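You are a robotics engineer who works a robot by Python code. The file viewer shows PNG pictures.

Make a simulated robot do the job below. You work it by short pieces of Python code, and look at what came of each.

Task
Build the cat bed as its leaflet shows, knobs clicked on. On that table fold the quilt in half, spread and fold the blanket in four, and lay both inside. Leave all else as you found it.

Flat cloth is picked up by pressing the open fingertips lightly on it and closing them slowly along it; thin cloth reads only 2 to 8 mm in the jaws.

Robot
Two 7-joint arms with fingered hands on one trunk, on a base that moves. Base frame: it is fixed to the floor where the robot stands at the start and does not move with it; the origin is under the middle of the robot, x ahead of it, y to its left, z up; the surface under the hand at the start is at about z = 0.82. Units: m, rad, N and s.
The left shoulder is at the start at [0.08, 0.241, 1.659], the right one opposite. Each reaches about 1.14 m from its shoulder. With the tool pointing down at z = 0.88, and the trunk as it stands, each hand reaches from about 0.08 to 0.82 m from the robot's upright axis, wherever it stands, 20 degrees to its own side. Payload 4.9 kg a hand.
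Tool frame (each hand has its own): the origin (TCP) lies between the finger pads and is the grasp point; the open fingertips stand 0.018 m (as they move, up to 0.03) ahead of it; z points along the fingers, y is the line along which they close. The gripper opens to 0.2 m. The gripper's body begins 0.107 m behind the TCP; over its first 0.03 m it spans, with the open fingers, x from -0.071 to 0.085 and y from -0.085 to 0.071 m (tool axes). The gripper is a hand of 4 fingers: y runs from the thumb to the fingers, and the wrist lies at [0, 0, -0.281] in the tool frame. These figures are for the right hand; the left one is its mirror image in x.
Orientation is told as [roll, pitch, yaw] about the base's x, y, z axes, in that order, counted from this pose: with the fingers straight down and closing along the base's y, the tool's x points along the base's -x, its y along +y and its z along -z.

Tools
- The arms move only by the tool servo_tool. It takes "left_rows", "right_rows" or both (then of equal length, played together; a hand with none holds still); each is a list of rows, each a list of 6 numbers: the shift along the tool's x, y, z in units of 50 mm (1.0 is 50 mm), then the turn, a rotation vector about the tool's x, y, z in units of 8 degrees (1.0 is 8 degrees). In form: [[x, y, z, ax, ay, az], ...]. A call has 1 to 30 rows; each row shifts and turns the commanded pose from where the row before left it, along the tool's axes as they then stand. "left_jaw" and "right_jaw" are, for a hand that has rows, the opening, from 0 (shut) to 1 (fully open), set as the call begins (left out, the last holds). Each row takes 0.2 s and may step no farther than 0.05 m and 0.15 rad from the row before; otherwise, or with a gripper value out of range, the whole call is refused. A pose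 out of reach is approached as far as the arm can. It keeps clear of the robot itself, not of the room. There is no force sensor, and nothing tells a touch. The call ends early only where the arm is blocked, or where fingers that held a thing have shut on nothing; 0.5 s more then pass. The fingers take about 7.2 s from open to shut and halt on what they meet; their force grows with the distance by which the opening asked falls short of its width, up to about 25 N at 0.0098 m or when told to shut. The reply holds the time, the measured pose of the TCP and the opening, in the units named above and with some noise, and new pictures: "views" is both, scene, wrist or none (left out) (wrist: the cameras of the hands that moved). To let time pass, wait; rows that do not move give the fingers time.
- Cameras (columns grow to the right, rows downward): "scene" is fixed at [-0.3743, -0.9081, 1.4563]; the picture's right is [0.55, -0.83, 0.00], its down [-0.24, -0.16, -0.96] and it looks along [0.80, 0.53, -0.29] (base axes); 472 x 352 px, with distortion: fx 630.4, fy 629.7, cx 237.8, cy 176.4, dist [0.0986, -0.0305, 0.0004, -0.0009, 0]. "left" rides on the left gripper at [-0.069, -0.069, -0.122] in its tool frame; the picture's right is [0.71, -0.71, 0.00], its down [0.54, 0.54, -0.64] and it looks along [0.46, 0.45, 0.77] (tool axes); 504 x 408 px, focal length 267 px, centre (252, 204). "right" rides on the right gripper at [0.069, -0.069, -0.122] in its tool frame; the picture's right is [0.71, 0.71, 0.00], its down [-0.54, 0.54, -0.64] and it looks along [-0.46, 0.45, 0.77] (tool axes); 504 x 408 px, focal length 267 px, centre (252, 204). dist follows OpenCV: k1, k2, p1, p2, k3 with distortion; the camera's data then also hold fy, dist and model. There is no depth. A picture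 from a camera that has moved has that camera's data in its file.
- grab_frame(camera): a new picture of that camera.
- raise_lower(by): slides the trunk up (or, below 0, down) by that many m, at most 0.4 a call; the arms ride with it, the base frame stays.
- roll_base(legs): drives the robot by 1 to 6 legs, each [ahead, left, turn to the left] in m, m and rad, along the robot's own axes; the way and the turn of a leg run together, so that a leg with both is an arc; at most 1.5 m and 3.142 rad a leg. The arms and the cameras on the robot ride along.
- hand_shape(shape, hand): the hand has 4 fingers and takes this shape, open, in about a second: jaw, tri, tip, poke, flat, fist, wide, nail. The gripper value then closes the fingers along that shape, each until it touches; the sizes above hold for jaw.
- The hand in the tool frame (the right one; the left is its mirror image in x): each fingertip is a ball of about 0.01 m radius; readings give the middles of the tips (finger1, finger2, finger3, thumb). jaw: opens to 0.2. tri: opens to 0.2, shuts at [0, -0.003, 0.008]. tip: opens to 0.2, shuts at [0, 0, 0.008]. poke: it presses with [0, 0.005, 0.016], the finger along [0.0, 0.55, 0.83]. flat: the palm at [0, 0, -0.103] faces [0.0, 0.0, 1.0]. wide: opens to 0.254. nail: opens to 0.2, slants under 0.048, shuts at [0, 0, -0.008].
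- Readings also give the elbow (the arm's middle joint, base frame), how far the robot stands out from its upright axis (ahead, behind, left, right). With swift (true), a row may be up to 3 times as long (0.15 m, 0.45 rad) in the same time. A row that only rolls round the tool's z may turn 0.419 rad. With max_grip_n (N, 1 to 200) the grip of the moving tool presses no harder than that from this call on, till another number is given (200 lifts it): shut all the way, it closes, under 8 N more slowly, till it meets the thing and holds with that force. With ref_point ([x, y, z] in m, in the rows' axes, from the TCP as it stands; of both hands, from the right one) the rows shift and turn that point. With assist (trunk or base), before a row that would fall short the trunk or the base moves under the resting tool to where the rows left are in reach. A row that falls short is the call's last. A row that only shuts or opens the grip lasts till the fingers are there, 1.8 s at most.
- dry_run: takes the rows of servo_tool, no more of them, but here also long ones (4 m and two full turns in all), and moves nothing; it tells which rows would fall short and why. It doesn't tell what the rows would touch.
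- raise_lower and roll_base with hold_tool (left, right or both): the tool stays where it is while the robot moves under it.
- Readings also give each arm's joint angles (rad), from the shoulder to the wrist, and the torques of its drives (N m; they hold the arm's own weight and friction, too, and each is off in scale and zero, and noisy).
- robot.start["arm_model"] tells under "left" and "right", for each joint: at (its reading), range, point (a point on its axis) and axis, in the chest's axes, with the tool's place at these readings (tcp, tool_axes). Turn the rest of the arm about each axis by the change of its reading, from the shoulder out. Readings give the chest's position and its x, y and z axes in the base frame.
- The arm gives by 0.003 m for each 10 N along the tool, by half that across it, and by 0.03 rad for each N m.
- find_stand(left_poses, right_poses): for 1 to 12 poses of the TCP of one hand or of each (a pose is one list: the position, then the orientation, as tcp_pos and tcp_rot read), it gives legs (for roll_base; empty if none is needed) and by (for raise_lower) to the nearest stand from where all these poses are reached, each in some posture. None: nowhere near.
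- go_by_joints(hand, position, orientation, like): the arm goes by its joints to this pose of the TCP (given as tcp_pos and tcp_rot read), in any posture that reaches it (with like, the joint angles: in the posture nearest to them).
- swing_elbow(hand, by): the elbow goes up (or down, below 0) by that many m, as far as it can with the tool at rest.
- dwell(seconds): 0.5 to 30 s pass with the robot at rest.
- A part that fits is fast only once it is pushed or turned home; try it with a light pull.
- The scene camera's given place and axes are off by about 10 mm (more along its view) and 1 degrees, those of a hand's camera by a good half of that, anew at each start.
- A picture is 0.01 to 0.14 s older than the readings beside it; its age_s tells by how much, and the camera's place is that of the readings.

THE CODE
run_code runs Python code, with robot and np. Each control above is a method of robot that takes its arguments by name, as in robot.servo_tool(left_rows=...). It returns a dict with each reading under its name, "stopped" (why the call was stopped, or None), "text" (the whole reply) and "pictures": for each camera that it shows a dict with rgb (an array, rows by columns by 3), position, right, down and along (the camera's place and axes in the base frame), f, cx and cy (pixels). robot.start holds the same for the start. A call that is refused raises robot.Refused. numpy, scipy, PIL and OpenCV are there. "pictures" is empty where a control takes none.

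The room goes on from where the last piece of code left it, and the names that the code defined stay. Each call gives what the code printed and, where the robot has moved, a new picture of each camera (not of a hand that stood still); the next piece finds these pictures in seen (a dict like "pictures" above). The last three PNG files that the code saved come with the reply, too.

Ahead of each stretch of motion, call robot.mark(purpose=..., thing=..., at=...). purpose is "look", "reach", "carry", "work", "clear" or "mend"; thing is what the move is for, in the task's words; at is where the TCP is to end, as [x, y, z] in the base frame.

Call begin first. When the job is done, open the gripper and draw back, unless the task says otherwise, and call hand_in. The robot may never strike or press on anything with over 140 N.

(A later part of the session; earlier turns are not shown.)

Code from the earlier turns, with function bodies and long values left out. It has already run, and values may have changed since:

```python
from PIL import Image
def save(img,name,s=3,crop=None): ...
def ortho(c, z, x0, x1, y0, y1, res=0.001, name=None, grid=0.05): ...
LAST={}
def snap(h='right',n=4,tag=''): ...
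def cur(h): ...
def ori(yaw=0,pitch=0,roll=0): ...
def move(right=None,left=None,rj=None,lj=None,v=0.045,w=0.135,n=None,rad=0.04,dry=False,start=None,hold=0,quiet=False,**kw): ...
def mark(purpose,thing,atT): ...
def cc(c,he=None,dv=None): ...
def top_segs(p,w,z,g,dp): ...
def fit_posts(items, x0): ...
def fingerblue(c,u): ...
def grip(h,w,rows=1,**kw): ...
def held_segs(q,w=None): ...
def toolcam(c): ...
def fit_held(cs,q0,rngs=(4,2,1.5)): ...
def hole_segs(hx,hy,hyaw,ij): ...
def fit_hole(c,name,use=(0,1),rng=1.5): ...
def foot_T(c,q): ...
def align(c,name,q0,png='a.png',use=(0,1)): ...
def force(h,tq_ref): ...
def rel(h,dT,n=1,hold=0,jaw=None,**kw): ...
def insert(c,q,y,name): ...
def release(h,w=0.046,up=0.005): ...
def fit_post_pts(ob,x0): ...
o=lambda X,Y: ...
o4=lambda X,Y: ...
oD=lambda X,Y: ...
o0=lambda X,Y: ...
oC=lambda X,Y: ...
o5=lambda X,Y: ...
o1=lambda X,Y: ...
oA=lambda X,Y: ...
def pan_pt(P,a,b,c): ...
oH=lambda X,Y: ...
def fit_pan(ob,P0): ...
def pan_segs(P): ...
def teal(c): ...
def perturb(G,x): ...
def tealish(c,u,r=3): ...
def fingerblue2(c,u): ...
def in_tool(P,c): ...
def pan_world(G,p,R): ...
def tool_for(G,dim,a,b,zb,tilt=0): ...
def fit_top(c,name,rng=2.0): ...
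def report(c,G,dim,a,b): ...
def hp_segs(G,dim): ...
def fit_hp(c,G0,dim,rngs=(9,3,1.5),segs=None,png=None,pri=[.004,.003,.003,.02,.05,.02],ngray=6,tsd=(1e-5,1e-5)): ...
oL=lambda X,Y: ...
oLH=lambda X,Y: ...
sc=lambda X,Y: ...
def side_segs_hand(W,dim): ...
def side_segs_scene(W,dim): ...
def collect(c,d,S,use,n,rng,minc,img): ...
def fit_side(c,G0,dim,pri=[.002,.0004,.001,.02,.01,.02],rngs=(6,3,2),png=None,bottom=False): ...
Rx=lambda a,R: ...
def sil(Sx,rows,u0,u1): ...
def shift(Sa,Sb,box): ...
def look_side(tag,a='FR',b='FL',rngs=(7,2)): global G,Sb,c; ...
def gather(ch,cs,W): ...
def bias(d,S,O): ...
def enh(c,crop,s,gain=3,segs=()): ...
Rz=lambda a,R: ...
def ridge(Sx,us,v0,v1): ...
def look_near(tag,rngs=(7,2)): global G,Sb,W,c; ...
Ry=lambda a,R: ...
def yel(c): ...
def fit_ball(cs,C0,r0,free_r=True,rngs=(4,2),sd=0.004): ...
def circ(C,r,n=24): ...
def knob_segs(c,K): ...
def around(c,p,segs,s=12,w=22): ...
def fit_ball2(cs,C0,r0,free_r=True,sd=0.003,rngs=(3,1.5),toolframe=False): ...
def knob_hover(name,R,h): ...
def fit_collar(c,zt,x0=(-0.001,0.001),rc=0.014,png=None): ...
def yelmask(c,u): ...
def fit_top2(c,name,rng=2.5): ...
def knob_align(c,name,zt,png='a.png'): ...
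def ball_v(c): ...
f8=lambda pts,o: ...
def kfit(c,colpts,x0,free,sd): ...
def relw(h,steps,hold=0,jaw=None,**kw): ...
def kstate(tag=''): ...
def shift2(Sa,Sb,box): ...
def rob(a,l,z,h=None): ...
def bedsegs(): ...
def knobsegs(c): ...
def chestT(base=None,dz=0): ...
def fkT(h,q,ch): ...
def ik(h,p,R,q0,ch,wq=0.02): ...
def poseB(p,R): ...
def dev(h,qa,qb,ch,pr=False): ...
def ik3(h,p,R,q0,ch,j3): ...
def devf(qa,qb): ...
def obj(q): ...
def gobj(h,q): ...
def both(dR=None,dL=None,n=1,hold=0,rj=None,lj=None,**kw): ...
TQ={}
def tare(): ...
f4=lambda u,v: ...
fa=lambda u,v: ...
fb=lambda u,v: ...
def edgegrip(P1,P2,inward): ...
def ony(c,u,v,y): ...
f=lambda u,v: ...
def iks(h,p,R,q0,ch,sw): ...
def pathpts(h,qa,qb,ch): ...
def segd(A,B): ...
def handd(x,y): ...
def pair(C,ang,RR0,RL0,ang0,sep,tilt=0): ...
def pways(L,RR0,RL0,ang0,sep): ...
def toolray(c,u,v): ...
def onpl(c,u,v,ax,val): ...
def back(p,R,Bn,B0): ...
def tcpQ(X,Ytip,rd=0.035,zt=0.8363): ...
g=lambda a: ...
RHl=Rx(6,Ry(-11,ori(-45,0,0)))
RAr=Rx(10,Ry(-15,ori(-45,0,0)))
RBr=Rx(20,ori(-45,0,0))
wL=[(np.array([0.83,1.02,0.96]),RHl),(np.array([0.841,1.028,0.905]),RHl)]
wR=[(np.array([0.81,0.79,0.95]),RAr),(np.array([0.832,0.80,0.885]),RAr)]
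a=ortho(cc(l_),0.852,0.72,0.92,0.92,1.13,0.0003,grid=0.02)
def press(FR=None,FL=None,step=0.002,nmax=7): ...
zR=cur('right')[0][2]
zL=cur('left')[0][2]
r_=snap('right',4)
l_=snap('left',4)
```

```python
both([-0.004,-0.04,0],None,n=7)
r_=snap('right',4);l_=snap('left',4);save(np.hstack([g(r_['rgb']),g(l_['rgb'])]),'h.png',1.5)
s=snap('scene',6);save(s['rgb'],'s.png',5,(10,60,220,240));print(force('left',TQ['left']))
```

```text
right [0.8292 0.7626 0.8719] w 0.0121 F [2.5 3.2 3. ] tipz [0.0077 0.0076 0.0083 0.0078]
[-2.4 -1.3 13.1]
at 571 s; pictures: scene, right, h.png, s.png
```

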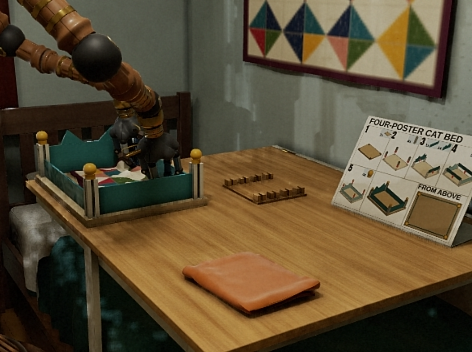

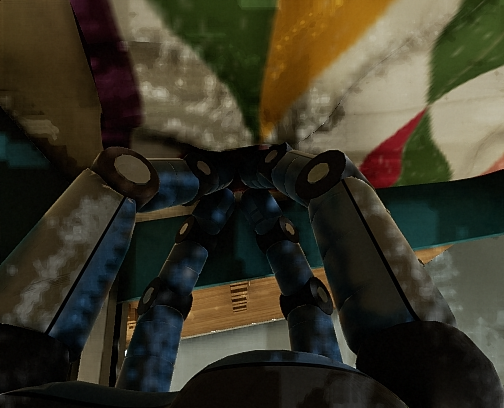

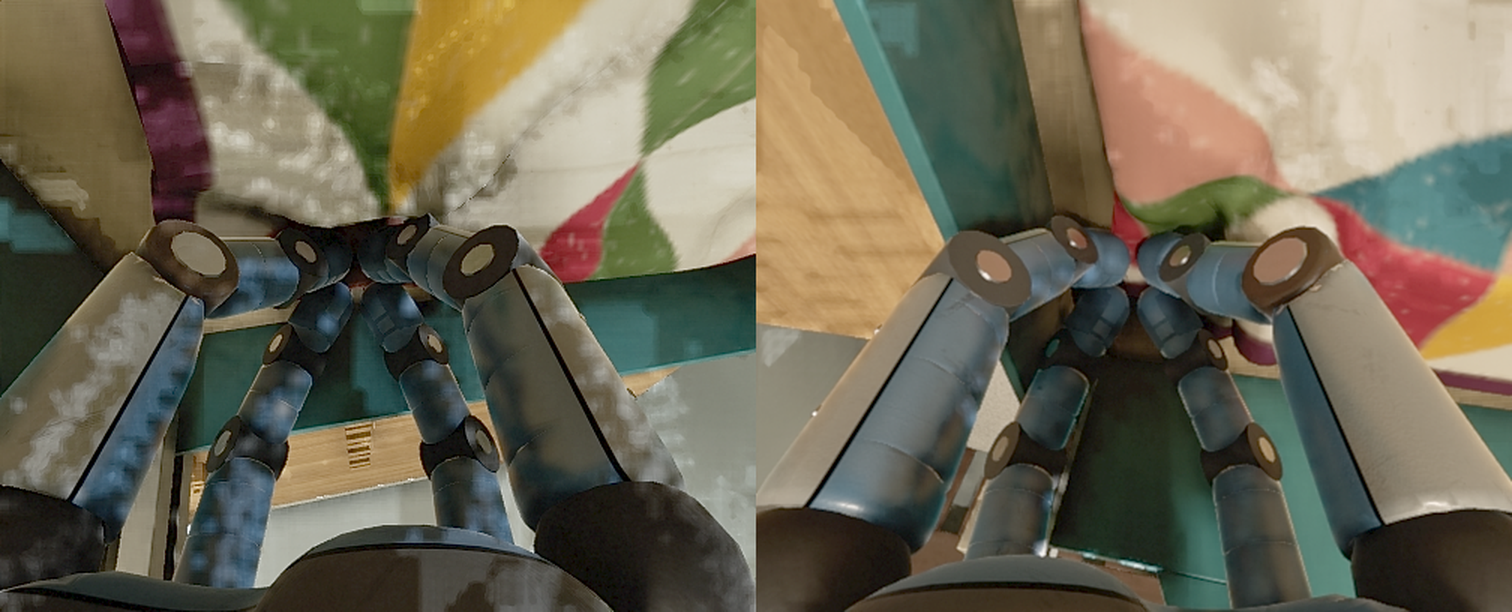

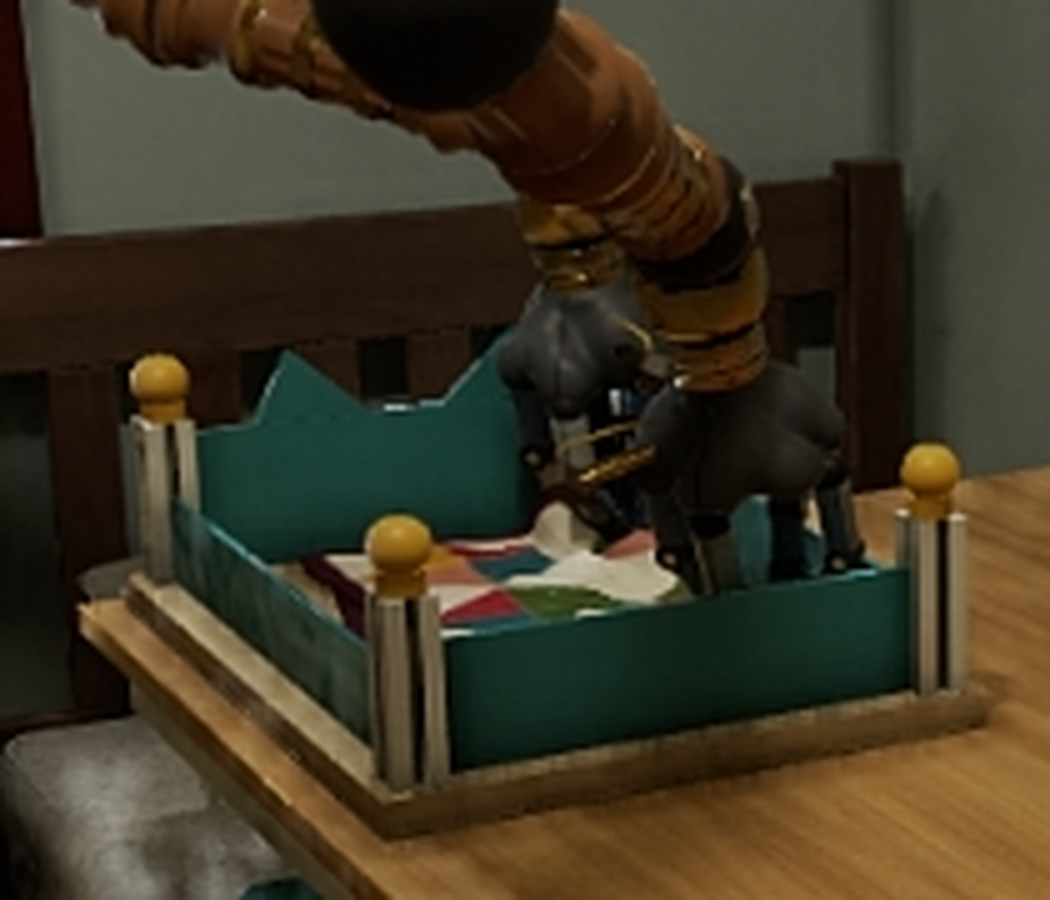

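```python
RBr=Rx(24,Ry(-5,ori(-45,0,0)));pR,RR=cur('right')
wR=[(pR+[-0.005,0,0.04],RR),(np.array([0.67,0.84,0.93]),RBr),(np.array([0.665,1.02,0.925]),RBr),(np.array([0.682,1.042,0.885]),RBr)]
r=move(right=wR+[(np.array([0.682,1.042,0.868]),RBr),(np.array([0.635,1.042,0.868]),RBr)],dry=True,v=0.035)
if 'every row' in r['text']:
    mark('mend','quilt',[0.635,1.042,0.87]);move(right=wR,v=0.035)
print(force('left',TQ['left']),cur('left')[0])
r_=snap('right',4);l_=snap('left',4);save(np.hstack([g(r_['rgb']),g(l_['rgb'])]),'h.png',1.5)
a=ortho(cc(r_),0.85,0.55,0.88,0.82,1.13,0.0005,grid=0.02);Image.fromarray(g(a).astype(np.uint8)).save('o.png')
```

```text
16 rows: every row is in reach
right fingertips at the last pose, as now bent (base frame): [[0.992, 0.722, 0.861], [1.012, 0.712, 0.863], [1.004, 0.693, 0.854], [0.983, 0.703, 0.852]]
right T [0.6827 1.0404 0.8823] rpy [ 20.69  13.33 -43.69] w 0.0121 q [0.592, 0.55, -1.819, 1.555, 0.613, -1.007, 0.401] elb [0.49 0.56 1.23]
   rows 14 err mm [ 0.7 -1.6 -2.7] deg [-0.03 -0.03 -0.08] t 574.7
[-4.4 -1.4 16.5] [0.84329822 1.03066015 0.87050143]
at 575 s; pictures: scene, right, h.png, o.png
```

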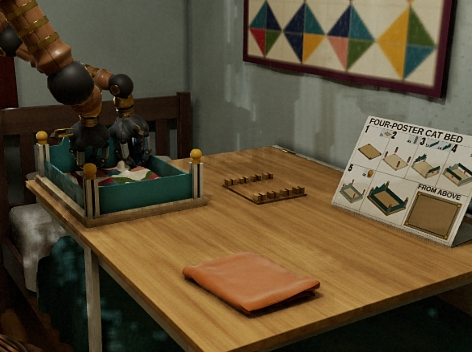

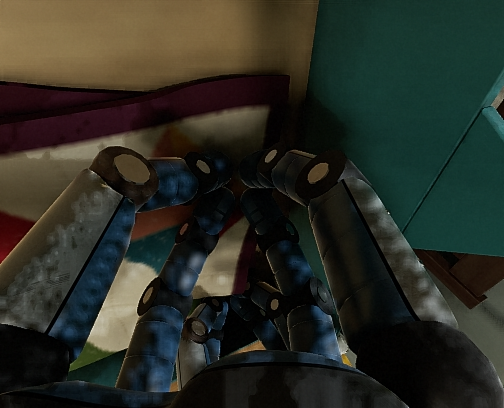

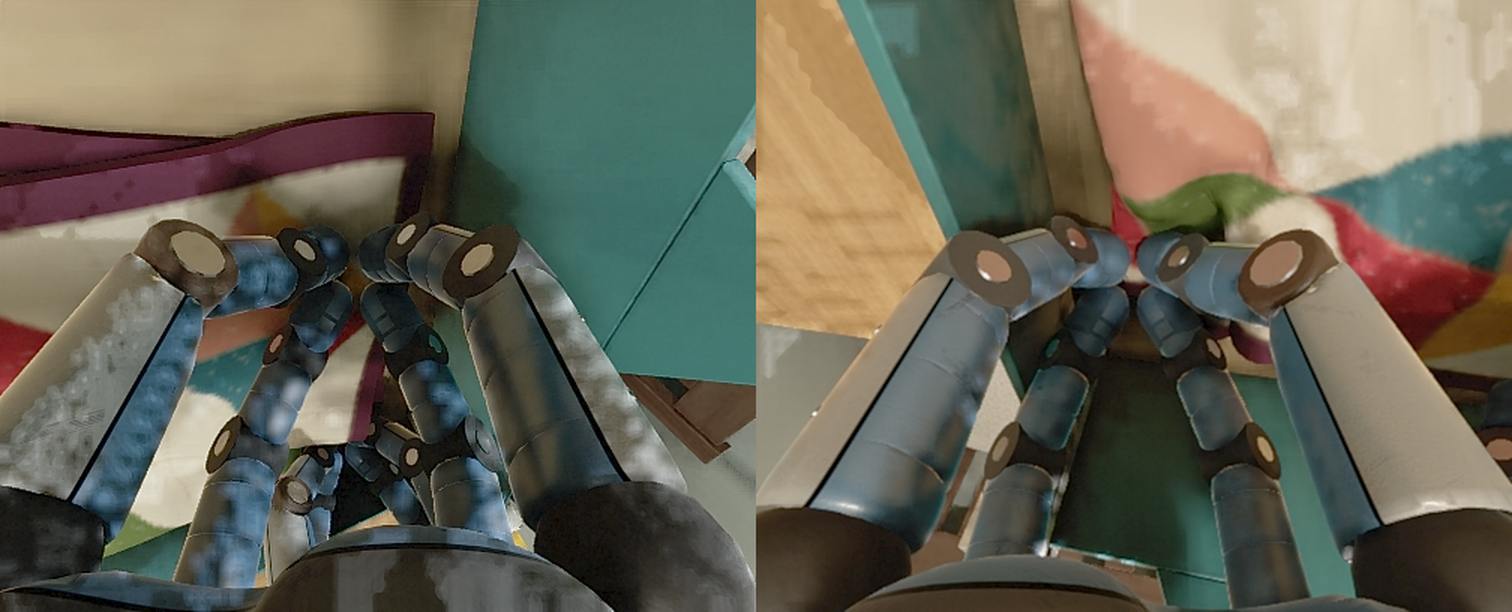

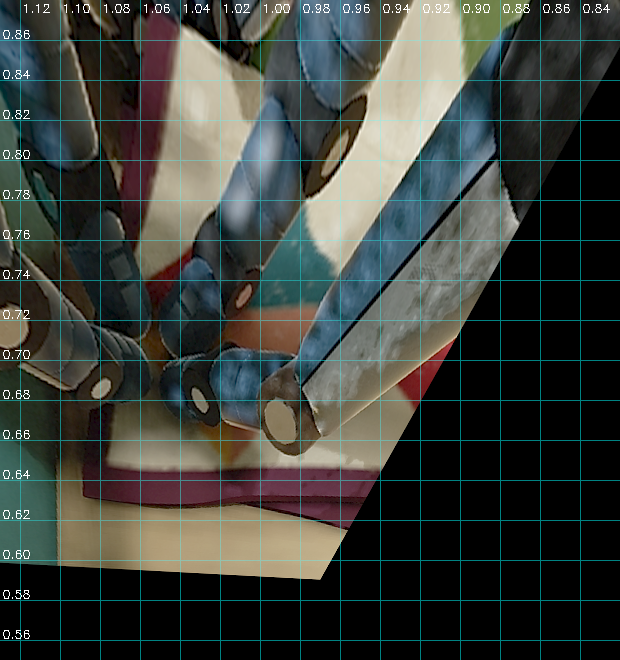

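```python
TQ['right']=np.array(LAST['right_joint torques'])
zR=cur('right')[0][2]
both([0,0,0.872-zR],None,n=2)
press(4.5,None)
both([-0.045,-0.014,0],None,n=8)
print(force('left',TQ['left']),cur('left')[0])
r_=snap('right',4);l_=snap('left',4);save(np.hstack([g(r_['rgb']),g(l_['rgb'])]),'h.png',1.5)
s=snap('scene',6);save(s['rgb'],'s.png',5,(10,60,220,240))
```

```text
right [0.6834 1.0404 0.8733] w 0.0121 F [-2.7 -1.9  6.2] tipz [0.0077 0.0076 0.0082 0.0083]
right [0.64   1.0262 0.8732] w 0.0125 F [ 2.2 -4.1  9.8] tipz [0.0077 0.0076 0.008  0.0082]
[-4.3 -1.3 15.6] [0.8430961  1.03085375 0.87024432]
at 578 s; pictures: scene, right, h.png, s.png
```

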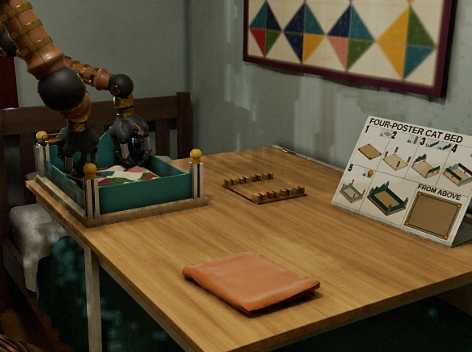

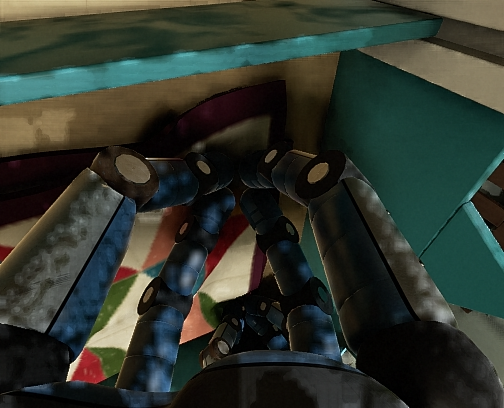

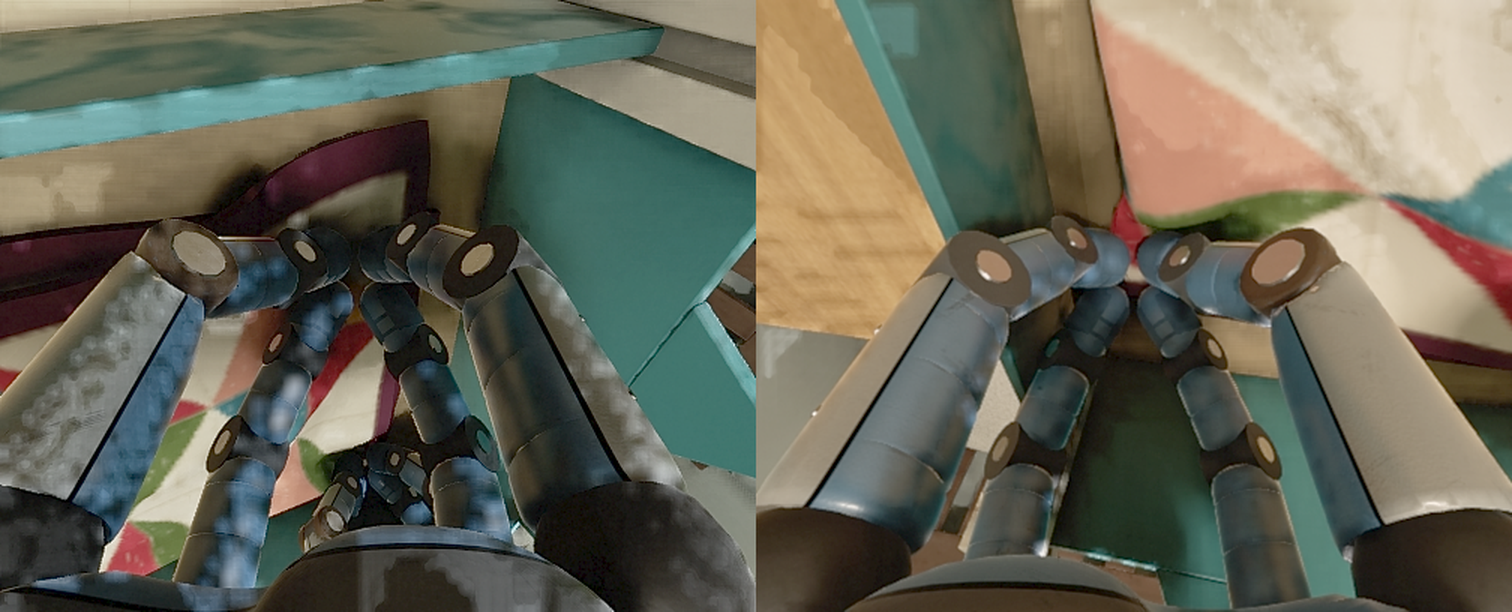

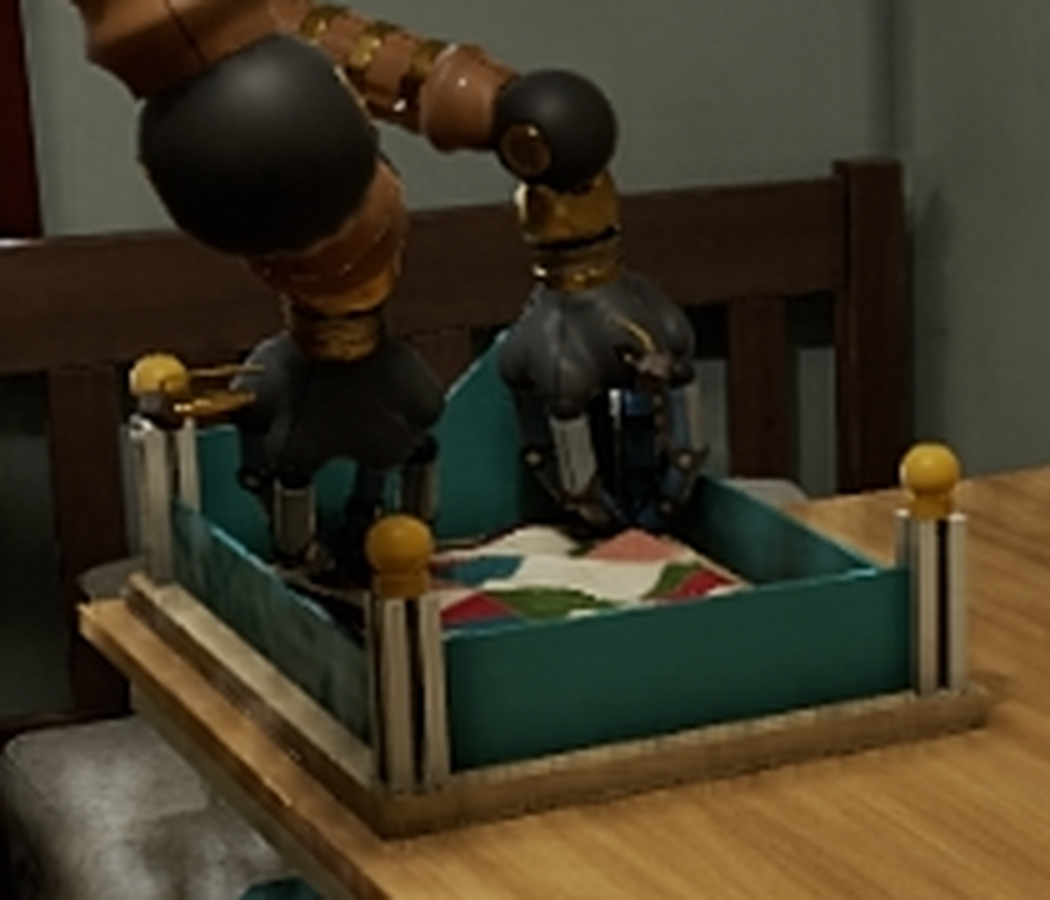

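```python
pR,RR=cur('right');pL,RL=cur('left');RCl=Rx(-20,Ry(-8,ori(-45,0,0)));RCr=Rx(10,ori(-45,0,0))
wR=[(pR+[0.002,0,0.035],RR),(np.array([0.645,0.90,0.97]),Rx(18,ori(-45,0,0))),(np.array([0.66,0.76,0.99]),RCr)]
wL=[(pL+[-0.002,0,0.035],RL),(np.array([0.84,0.98,0.97]),Ry(-8,ori(-45,0,0))),(np.array([0.835,0.88,0.99]),Rx(-10,Ry(-8,ori(-45,0,0))))]
r=move(right=wR,left=wL,dry=True,v=0.035)
if 'every row' in r['text']:
    mark('mend','quilt',[0.675,0.755,0.87]);move(right=wR,left=wL,v=0.035)
s=snap('scene',6);save(s['rgb'],'s.png',5,(10,60,220,240))
r_=snap('right',4);l_=snap('left',4)
a=ortho(cc(l_),0.85,0.52,0.93,0.62,1.15,0.0007);b=ortho(cc(r_),0.85,0.52,0.93,0.62,1.15,0.0007)
Image.fromarray(g(np.hstack([a,b])).astype(np.uint8)).save('o.png')
```

```text
11 rows: every row is in reach
left fingertips at the last pose, as now bent (base frame): [[1.122, 0.462, 0.982], [1.131, 0.482, 0.978], [1.11, 0.491, 0.975], [1.101, 0.47, 0.979]]
right fingertips at the last pose, as now bent (base frame): [[0.9, 0.454, 0.982], [0.92, 0.445, 0.982], [0.912, 0.425, 0.978], [0.891, 0.434, 0.979]]
right T [0.6589 0.7598 0.9883] rpy [  6.92   7.19 -44.67] w 0.0125 q [1.124, 0.942, -2.108, 2.044, 0.846, -1.311, 0.356] elb [0.46 0.35 1.33]
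   rows 11 err mm [-1.1 -0.2 -1.7] deg [-0.04  0.23 -0.09] t 581.1
left T [0.8352 0.8794 0.9856] rpy [ -1.2  -12.54 -43.73] w 0.0137 q [0.564, 0.705, -1.532, 1.587, 0.677, -1.386, 1.784] elb [0.54 1.25 1.27]
   rows 11 err mm [ 0.2 -0.6 -4.4] deg [ 0.33 -0.11  0.47] t 581.1
at 581 s; pictures: scene, right, left, s.png, o.png
```

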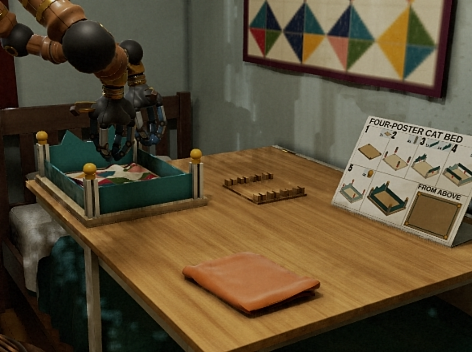

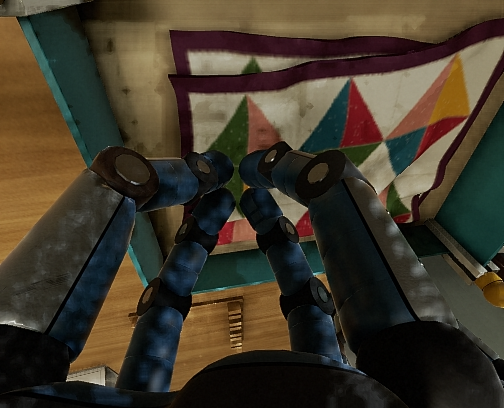

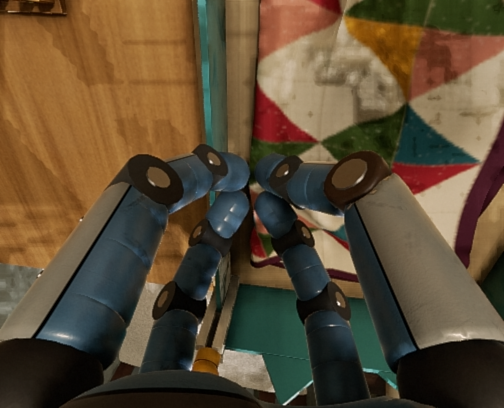

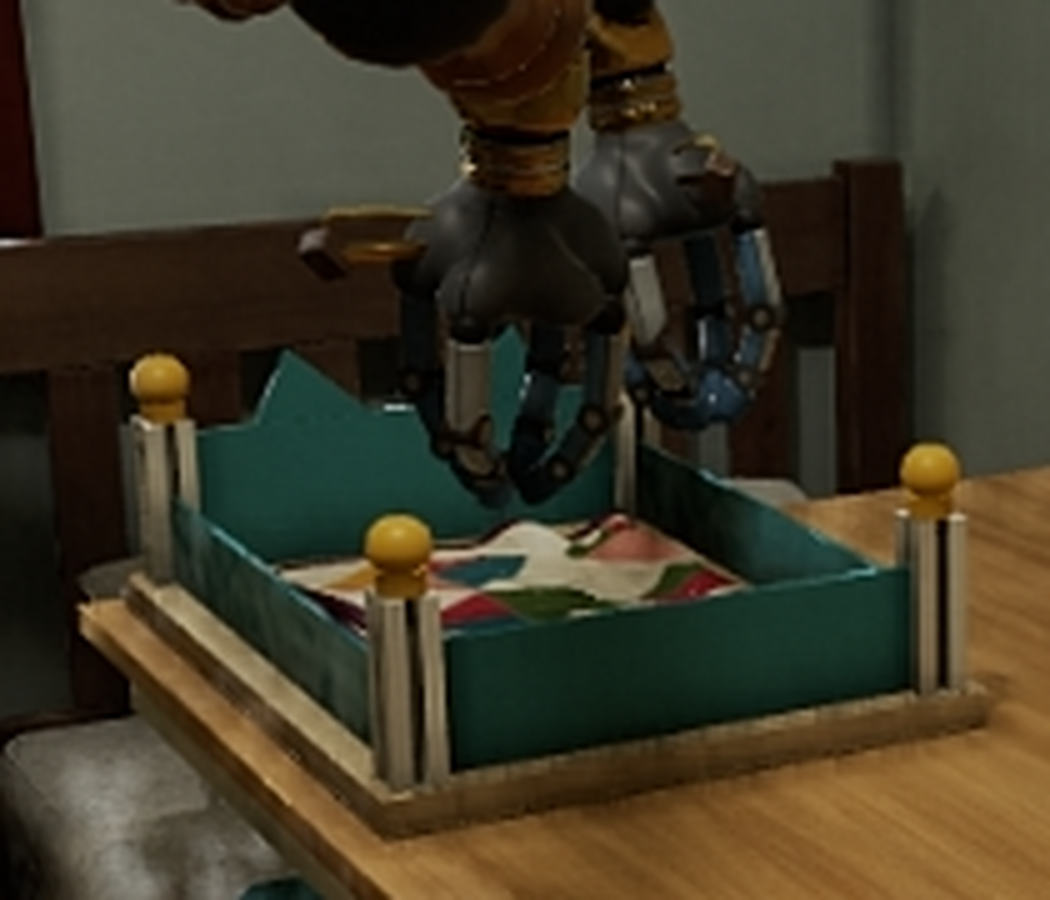

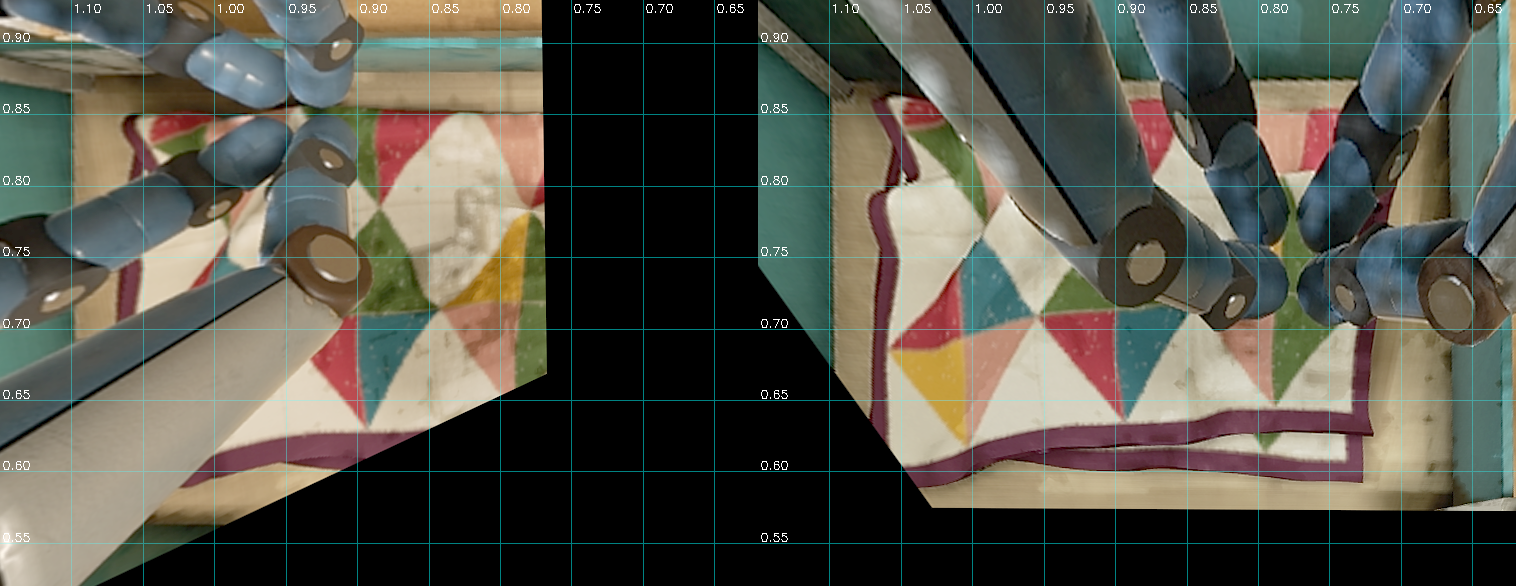

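```python
RCl=Rx(-13,Ry(-14,ori(-45,0,0)));RCr=Rx(15,ori(-45,0,0))
wR=[(np.array([0.672,0.772,0.93]),RCr),(np.array([0.678,0.775,0.886]),RCr)]
wL=[(np.array([0.832,0.785,0.94]),RCl),(np.array([0.833,0.762,0.886]),RCl)]
r=move(right=wR+[(np.array([0.678,0.775,0.872]),RCr),(np.array([0.64,0.775,0.872]),RCr)],left=wL+[(np.array([0.833,0.762,0.872]),RCl)]*2,dry=True,v=0.03)
if 'every row' in r['text']:
    move(right=wR,left=wL,v=0.03);tare()
    zR=cur('right')[0][2];zL=cur('left')[0][2]
    both([0,0,0.8735-zR],[0,0,0.8725-zL],n=2)
    press(3.0,10,step=0.0015)
r_=snap('right',4);l_=snap('left',4);save(np.hstack([g(r_['rgb']),g(l_['rgb'])]),'h.png',1.5)
```

```text
9 rows: every row is in reach
left fingertips at the last pose, as now bent (base frame): [[1.074, 0.354, 0.871], [1.083, 0.374, 0.866], [1.062, 0.382, 0.86], [1.052, 0.361, 0.865]]
right fingertips at the last pose, as now bent (base frame): [[0.888, 0.476, 0.867], [0.909, 0.467, 0.867], [0.9, 0.447, 0.861], [0.879, 0.456, 0.861]]
right T [0.6775 0.7752 0.886 ] rpy [ 10.56  10.58 -43.93] w 0.0125 q [1.107, 0.833, -2.157, 1.768, 0.843, -1.079, 0.188] elb [0.45 0.38 1.3 ]
   rows 8 err mm [-0.5  0.2 -0. ] deg [-0.1   0.14  0.1 ] t 583.2
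left T [0.8328 0.7617 0.8867] rpy [  0.42 -19.07 -43.67] w 0.0137 q [0.248, 0.641, -1.478, 1.271, 0.532, -1.068, 1.906] elb [0.54 1.16 1.26]
   rows 8 err mm [-0.2 -0.3  0.7] deg [-0.07 -0.02 -0.21] t 583.2
right [0.6777 0.7754 0.8741] w 0.0125 F [-0.2  0.1  0.1] tipz [0.0077 0.0076 0.0079 0.0079]
left [0.8331 0.762  0.8729] w 0.0137 F [-2.4  1.2  3.8] tipz [0.0083 0.0084 0.0078 0.0078]
right [0.6777 0.7752 0.873 ] w 0.0121 F [ 0.5  0.4 -0.6] tipz [0.0077 0.0076 0.0079 0.0079]
left [0.8331 0.7615 0.8715] w 0.0137 F [-0.6  0.5  2.5] tipz [0.0083 0.0084 0.0078 0.0078]
right [0.6773 0.7748 0.8716] w 0.0121 F [ 1.3  0.5 -1.4] tipz [0.0077 0.0076 0.0071 0.0079]
left [0.8329 0.7613 0.871 ] w 0.0137 F [-2.3  1.6  5.5] tipz [0.0083 0.0084 0.0078 0.0083]
right [0.6777 0.7753 0.8708] w 0.0137 F [-0.8 -1.6  3.9] tipz [0.0077 0.0076 0.0077 0.0079]
left [0.8327 0.7612 0.8701] w 0.0137 F [-4.9  3.5  9.7] tipz [0.0083 0.0084 0.0073 0.0083]
left [0.8331 0.7616 0.8694] w 0.0137 F [-5.3  3.4 12.7] tipz [0.0083 0.0084 0.0073 0.0083]
right [0.6778 0.7751 0.8705] w 0.0125 F [-1.2 -1.3  7.4] tipz [0.0077 0.0076 0.0077 0.0079]
at 587 s; pictures: scene, right, left, h.png
```

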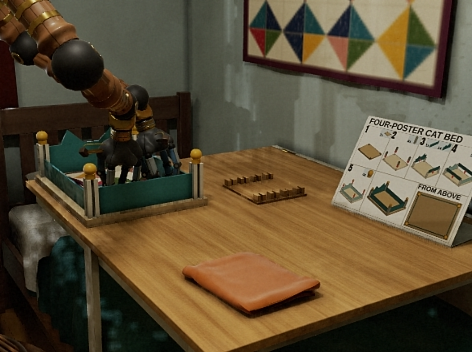

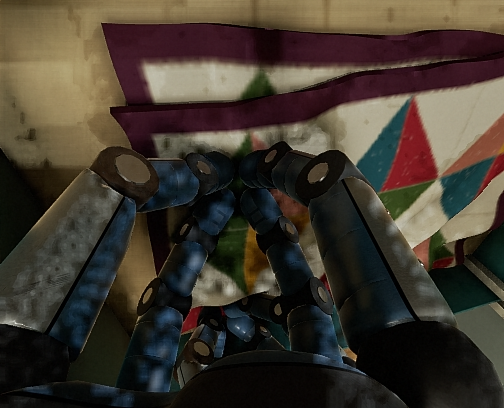

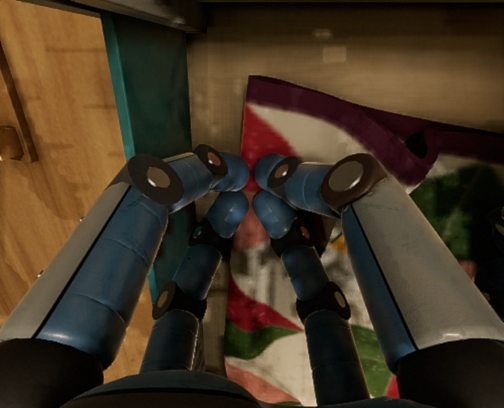

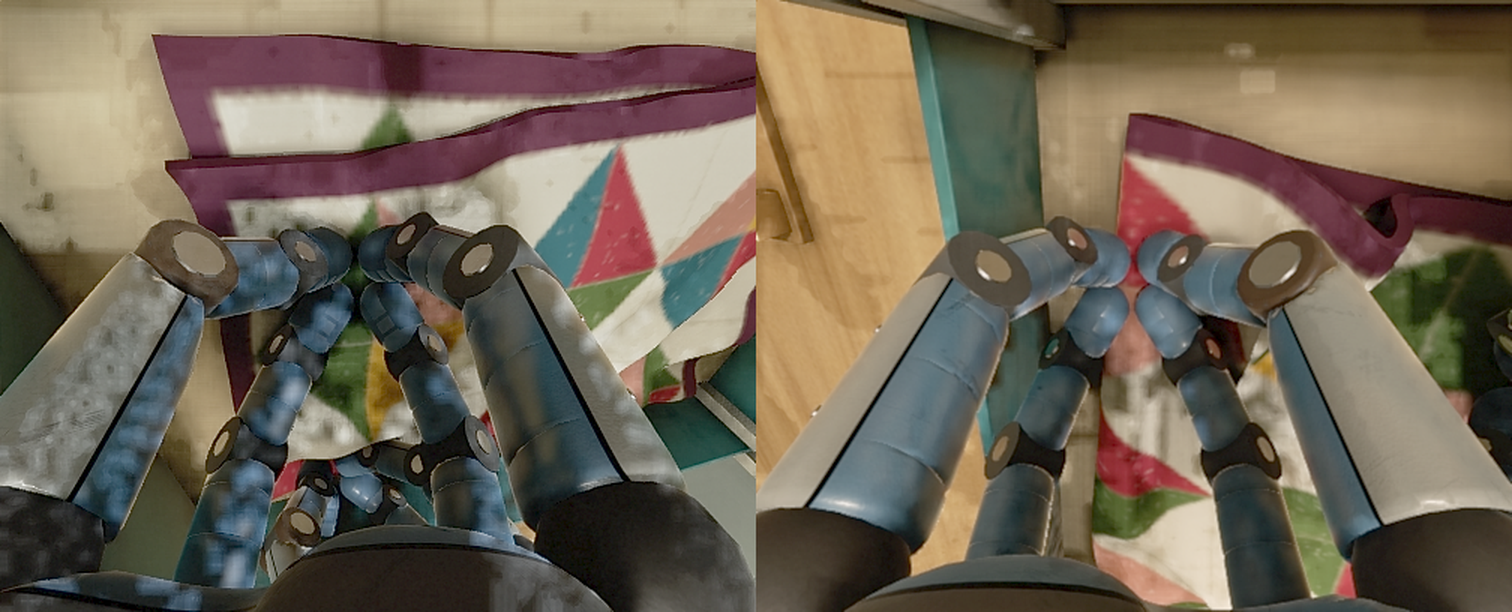

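```python
both([-0.033,0,0.0008],None,n=7)
print(force('left',TQ['left']),cur('left')[0])
r_=snap('right',4);l_=snap('left',4);save(np.hstack([g(r_['rgb']),g(l_['rgb'])]),'h.png',1.5)
```

```text
right [0.646  0.7751 0.871 ] w 0.0137 F [ 4.  -1.9  5.7] tipz [0.0077 0.0076 0.0071 0.0072]
[-7.   3.3 16.6] [0.83310741 0.76096791 0.87027291]
at 589 s; pictures: scene, right, h.png
```

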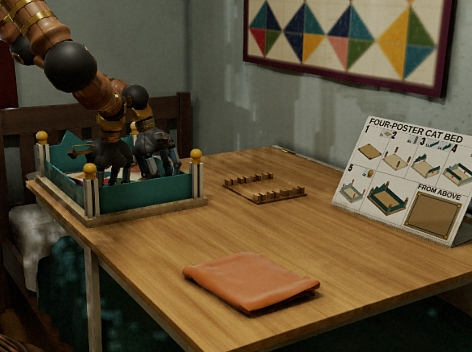

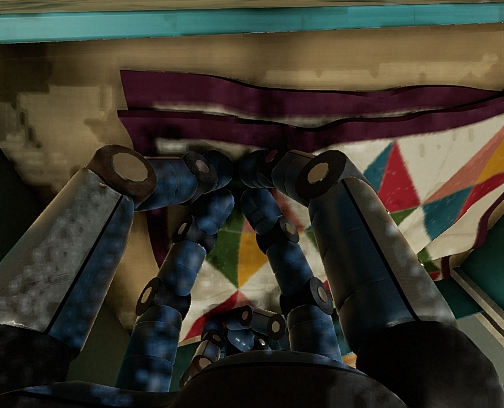

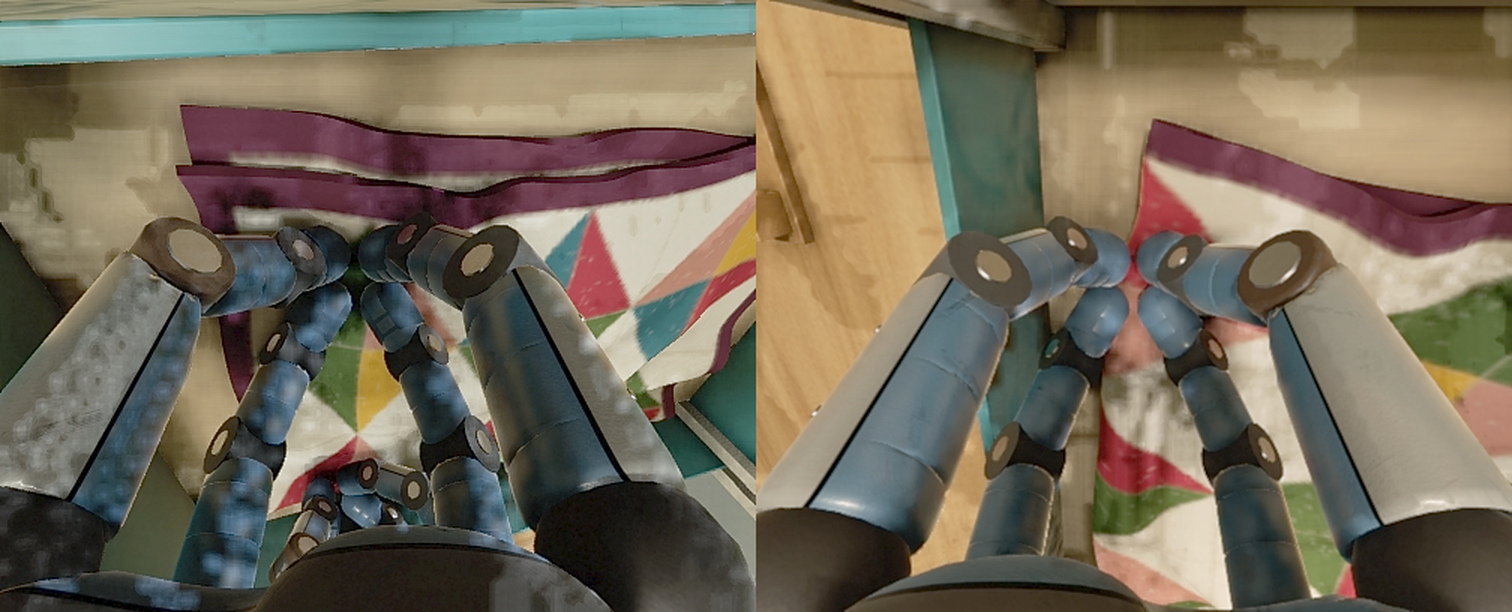

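```python
pR,RR=cur('right');pL,RL=cur('left')
wR=[(pR+[0.003,0,0.04],RR),(np.array([0.67,0.775,0.99]),Rx(8,ori(-45,0,0))),(np.array([0.73,0.775,1.08]),ori(-45,0,0))]
wL=[(pL+[-0.002,0,0.04],RL),(np.array([0.83,0.86,0.99]),Ry(-8,ori(-70,0,0))),(np.array([0.75,1.0,1.08]),ori(-135,0,0))]
r=move(right=wR,left=wL,dry=True,v=0.04)
if 'every row' in r['text']:
    mark('clear','quilt',[0.73,0.775,1.08]);move(right=wR,left=wL,v=0.04)
s=snap('scene',6);save(s['rgb'],'s.png',5,(10,60,220,240))
r_=snap('right',4);l_=snap('left',4)
a=ortho(cc(l_),0.853,0.52,0.93,0.62,1.15,0.0007);b=ortho(cc(r_),0.853,0.52,0.93,0.62,1.15,0.0007)
Image.fromarray(g(np.hstack([a,b])).astype(np.uint8)).save('o.png')
```

```text
16 rows: every row is in reach
left fingertips at the last pose, as now bent (base frame): [[1.069, 0.618, 1.068], [1.09, 0.609, 1.068], [1.099, 0.63, 1.068], [1.078, 0.638, 1.068]]
right fingertips at the last pose, as now bent (base frame): [[0.97, 0.439, 1.069], [0.991, 0.43, 1.069], [0.981, 0.409, 1.069], [0.96, 0.418, 1.069]]
right T [0.73   0.7751 1.0766] rpy [ -0.09   0.41 -44.94] w 0.0117 q [0.855, 1.014, -1.831, 2.005, 0.967, -1.593, 0.443] elb [0.55 0.4  1.37]
   rows 16 err mm [-0.   0.1 -3.4] deg [0.23 0.35 0.06] t 593.2
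left T [0.7493 1.0014 1.0759] rpy [  -0.01    0.04 -134.86] w 0.0121 q [0.749, 1.159, -1.883, 1.941, 1.068, -1.452, 0.496] elb [0.59 1.38 1.42]
   rows 16 err mm [-0.7  1.4 -4.1] deg [ 0.04 -0.02  0.14] t 593.2
at 593 s; pictures: scene, right, left, s.png, o.png
```

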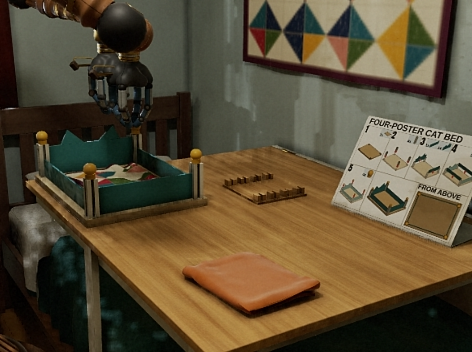

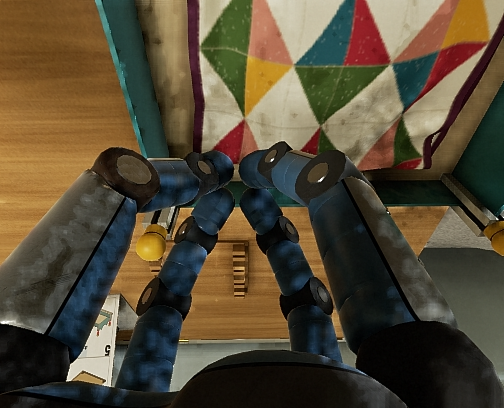

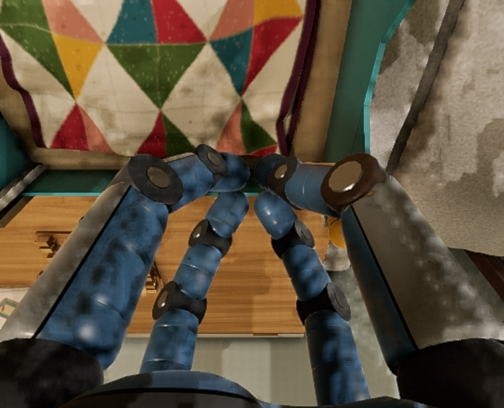

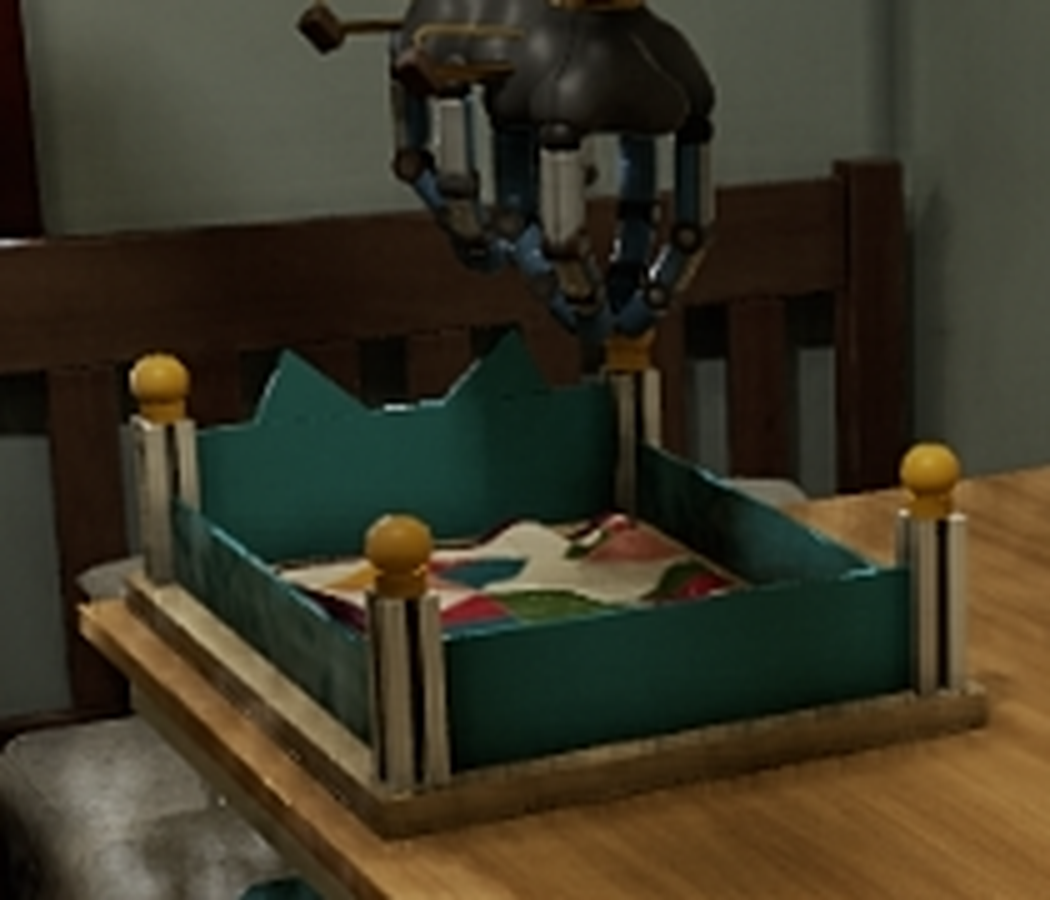

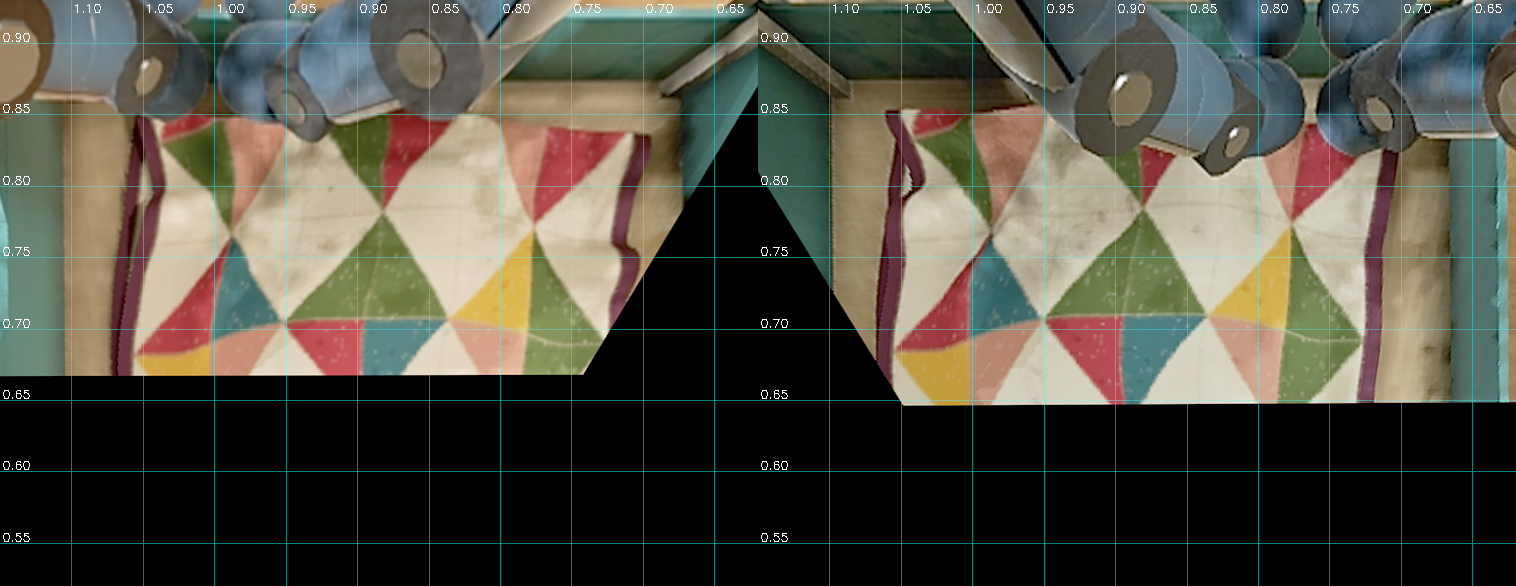

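```python
qR0=np.array(LAST['right_joint angles']);qL0=np.array(LAST['left_joint angles'])
for bxx,dz in((-0.08,-0.07),(-0.08,-0.2),(-0.15,-0.2)):
    ch=chestT((bxx,0.12,0),dz);print('stand',bxx,ch[0].round(2))
    for nm,p,t in(('press',[0.695,0.035,0.85],30),('drag',[0.53,0.035,0.85],35),('grip',[0.485,0.035,0.83],72),('hang',[0.55,0.035,1.08],15)):
        for sw in(30,70):
            q,er=iks('right',np.array(p),Ry(-t,ori(-45,0,0)),np.array([.7,.7,-1.7,1.4,.2,-.8,.3]),ch,sw);print('  ',nm,sw,q.round(2),round(er,3),fkT('right',q,ch)[2][3].round(2))
```

```text
stand -0.08 [-0.07  0.12  1.55]
   press 30 [ 0.54  0.43 -1.18  1.36  0.08 -1.1  -0.12] 0.0 [ 0.2  -0.18  1.15]
   press 70 [ 0.6   0.85 -1.79  1.36  0.36 -1.    0.39] 0.0 [ 0.31 -0.26  1.24]
   drag 30 [ 1.4   0.39 -2.16  1.79 -0.15 -1.14  0.12] 0.0 [ 0.07 -0.25  1.13]
   drag 70 [ 0.88  0.83 -2.19  1.79  0.03 -1.17  0.73] 0.0 [ 0.24 -0.33  1.23]
   grip 30 [ 1.37  0.44 -2.56  1.49 -1.18 -1.08  1.13] 0.16 [ 0.07 -0.26  1.13]
   grip 70 [ 0.86  0.68 -2.55  1.53 -0.89 -1.39  1.35] 0.0 [ 0.2  -0.29  1.18]
   hang 30 [ 0.69  0.51 -1.24  2.04  0.37 -1.94 -0.04] 0.0 [ 0.21 -0.22  1.16]
   hang 70 [ 0.77  1.07 -1.71  2.04  0.81 -1.59  0.48] 0.0 [ 0.32 -0.35  1.33]
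stand -0.08 [-0.07  0.12  1.42]
   press 30 [ 0.59  0.49 -1.16  1.65  0.15 -1.39 -0.14] 0.0 [ 0.22 -0.2   1.03]
   press 70 [ 0.67  0.97 -1.74  1.65  0.47 -1.23  0.38] 0.0 [ 0.32 -0.3   1.16]
   drag 30 [ 1.32  0.43 -2.02  2.07 -0.06 -1.43  0.04] 0.0 [ 0.09 -0.26  1.  ]
   drag 70 [ 0.9   0.95 -2.08  2.07  0.17 -1.39  0.67] 0.0 [ 0.26 -0.36  1.14]
   grip 30 [ 1.41  0.58 -2.56  1.93 -0.95 -1.19  0.8 ] 0.165 [ 0.07 -0.32  1.03]
   grip 70 [ 0.92  0.84 -2.53  1.93 -0.8  -1.51  1.14] 0.0 [ 0.22 -0.34  1.09]
   hang 30 [ 0.68  0.78 -1.21  2.17  0.7  -2.    0.2 ] 0.19 [ 0.29 -0.28  1.11]
   hang 70 [ 0.72  1.2  -1.49  2.14  1.03 -1.76  0.52] 0.0 [ 0.36 -0.35  1.26]
stand -0.15 [-0.14  0.12  1.42]
   press 30 [ 0.38  0.57 -0.95  1.43  0.18 -1.31 -0.2 ] 0.0 [ 0.2  -0.18  1.05]
   press 70 [ 0.55  0.99 -1.62  1.43  0.55 -1.14  0.27] 0.0 [ 0.28 -0.27  1.17]
   drag 30 [ 1.04  0.41 -1.68  1.92  0.01 -1.39 -0.03] 0.0 [ 0.07 -0.24  1.01]
   drag 70 [ 0.83  0.94 -1.95  1.92  0.25 -1.31  0.57] 0.0 [ 0.21 -0.34  1.14]
   grip 30 [ 1.62  0.45 -2.5   1.84 -0.99 -0.9   0.68] 0.0 [-0.04 -0.28  1.  ]
   grip 70 [ 0.93  0.81 -2.39  1.84 -0.76 -1.35  1.08] 0.0 [ 0.15 -0.34  1.09]
   hang 30 [ 0.52  0.78 -1.02  1.97  0.62 -2.    0.05] 0.131 [ 0.25 -0.24  1.11]
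   hang 70 [ 0.66  1.22 -1.44  1.94  1.03 -1.7   0.39] 0.0 [ 0.3  -0.33  1.27]
at 593 s; pictures: none, as the robot has not moved
```

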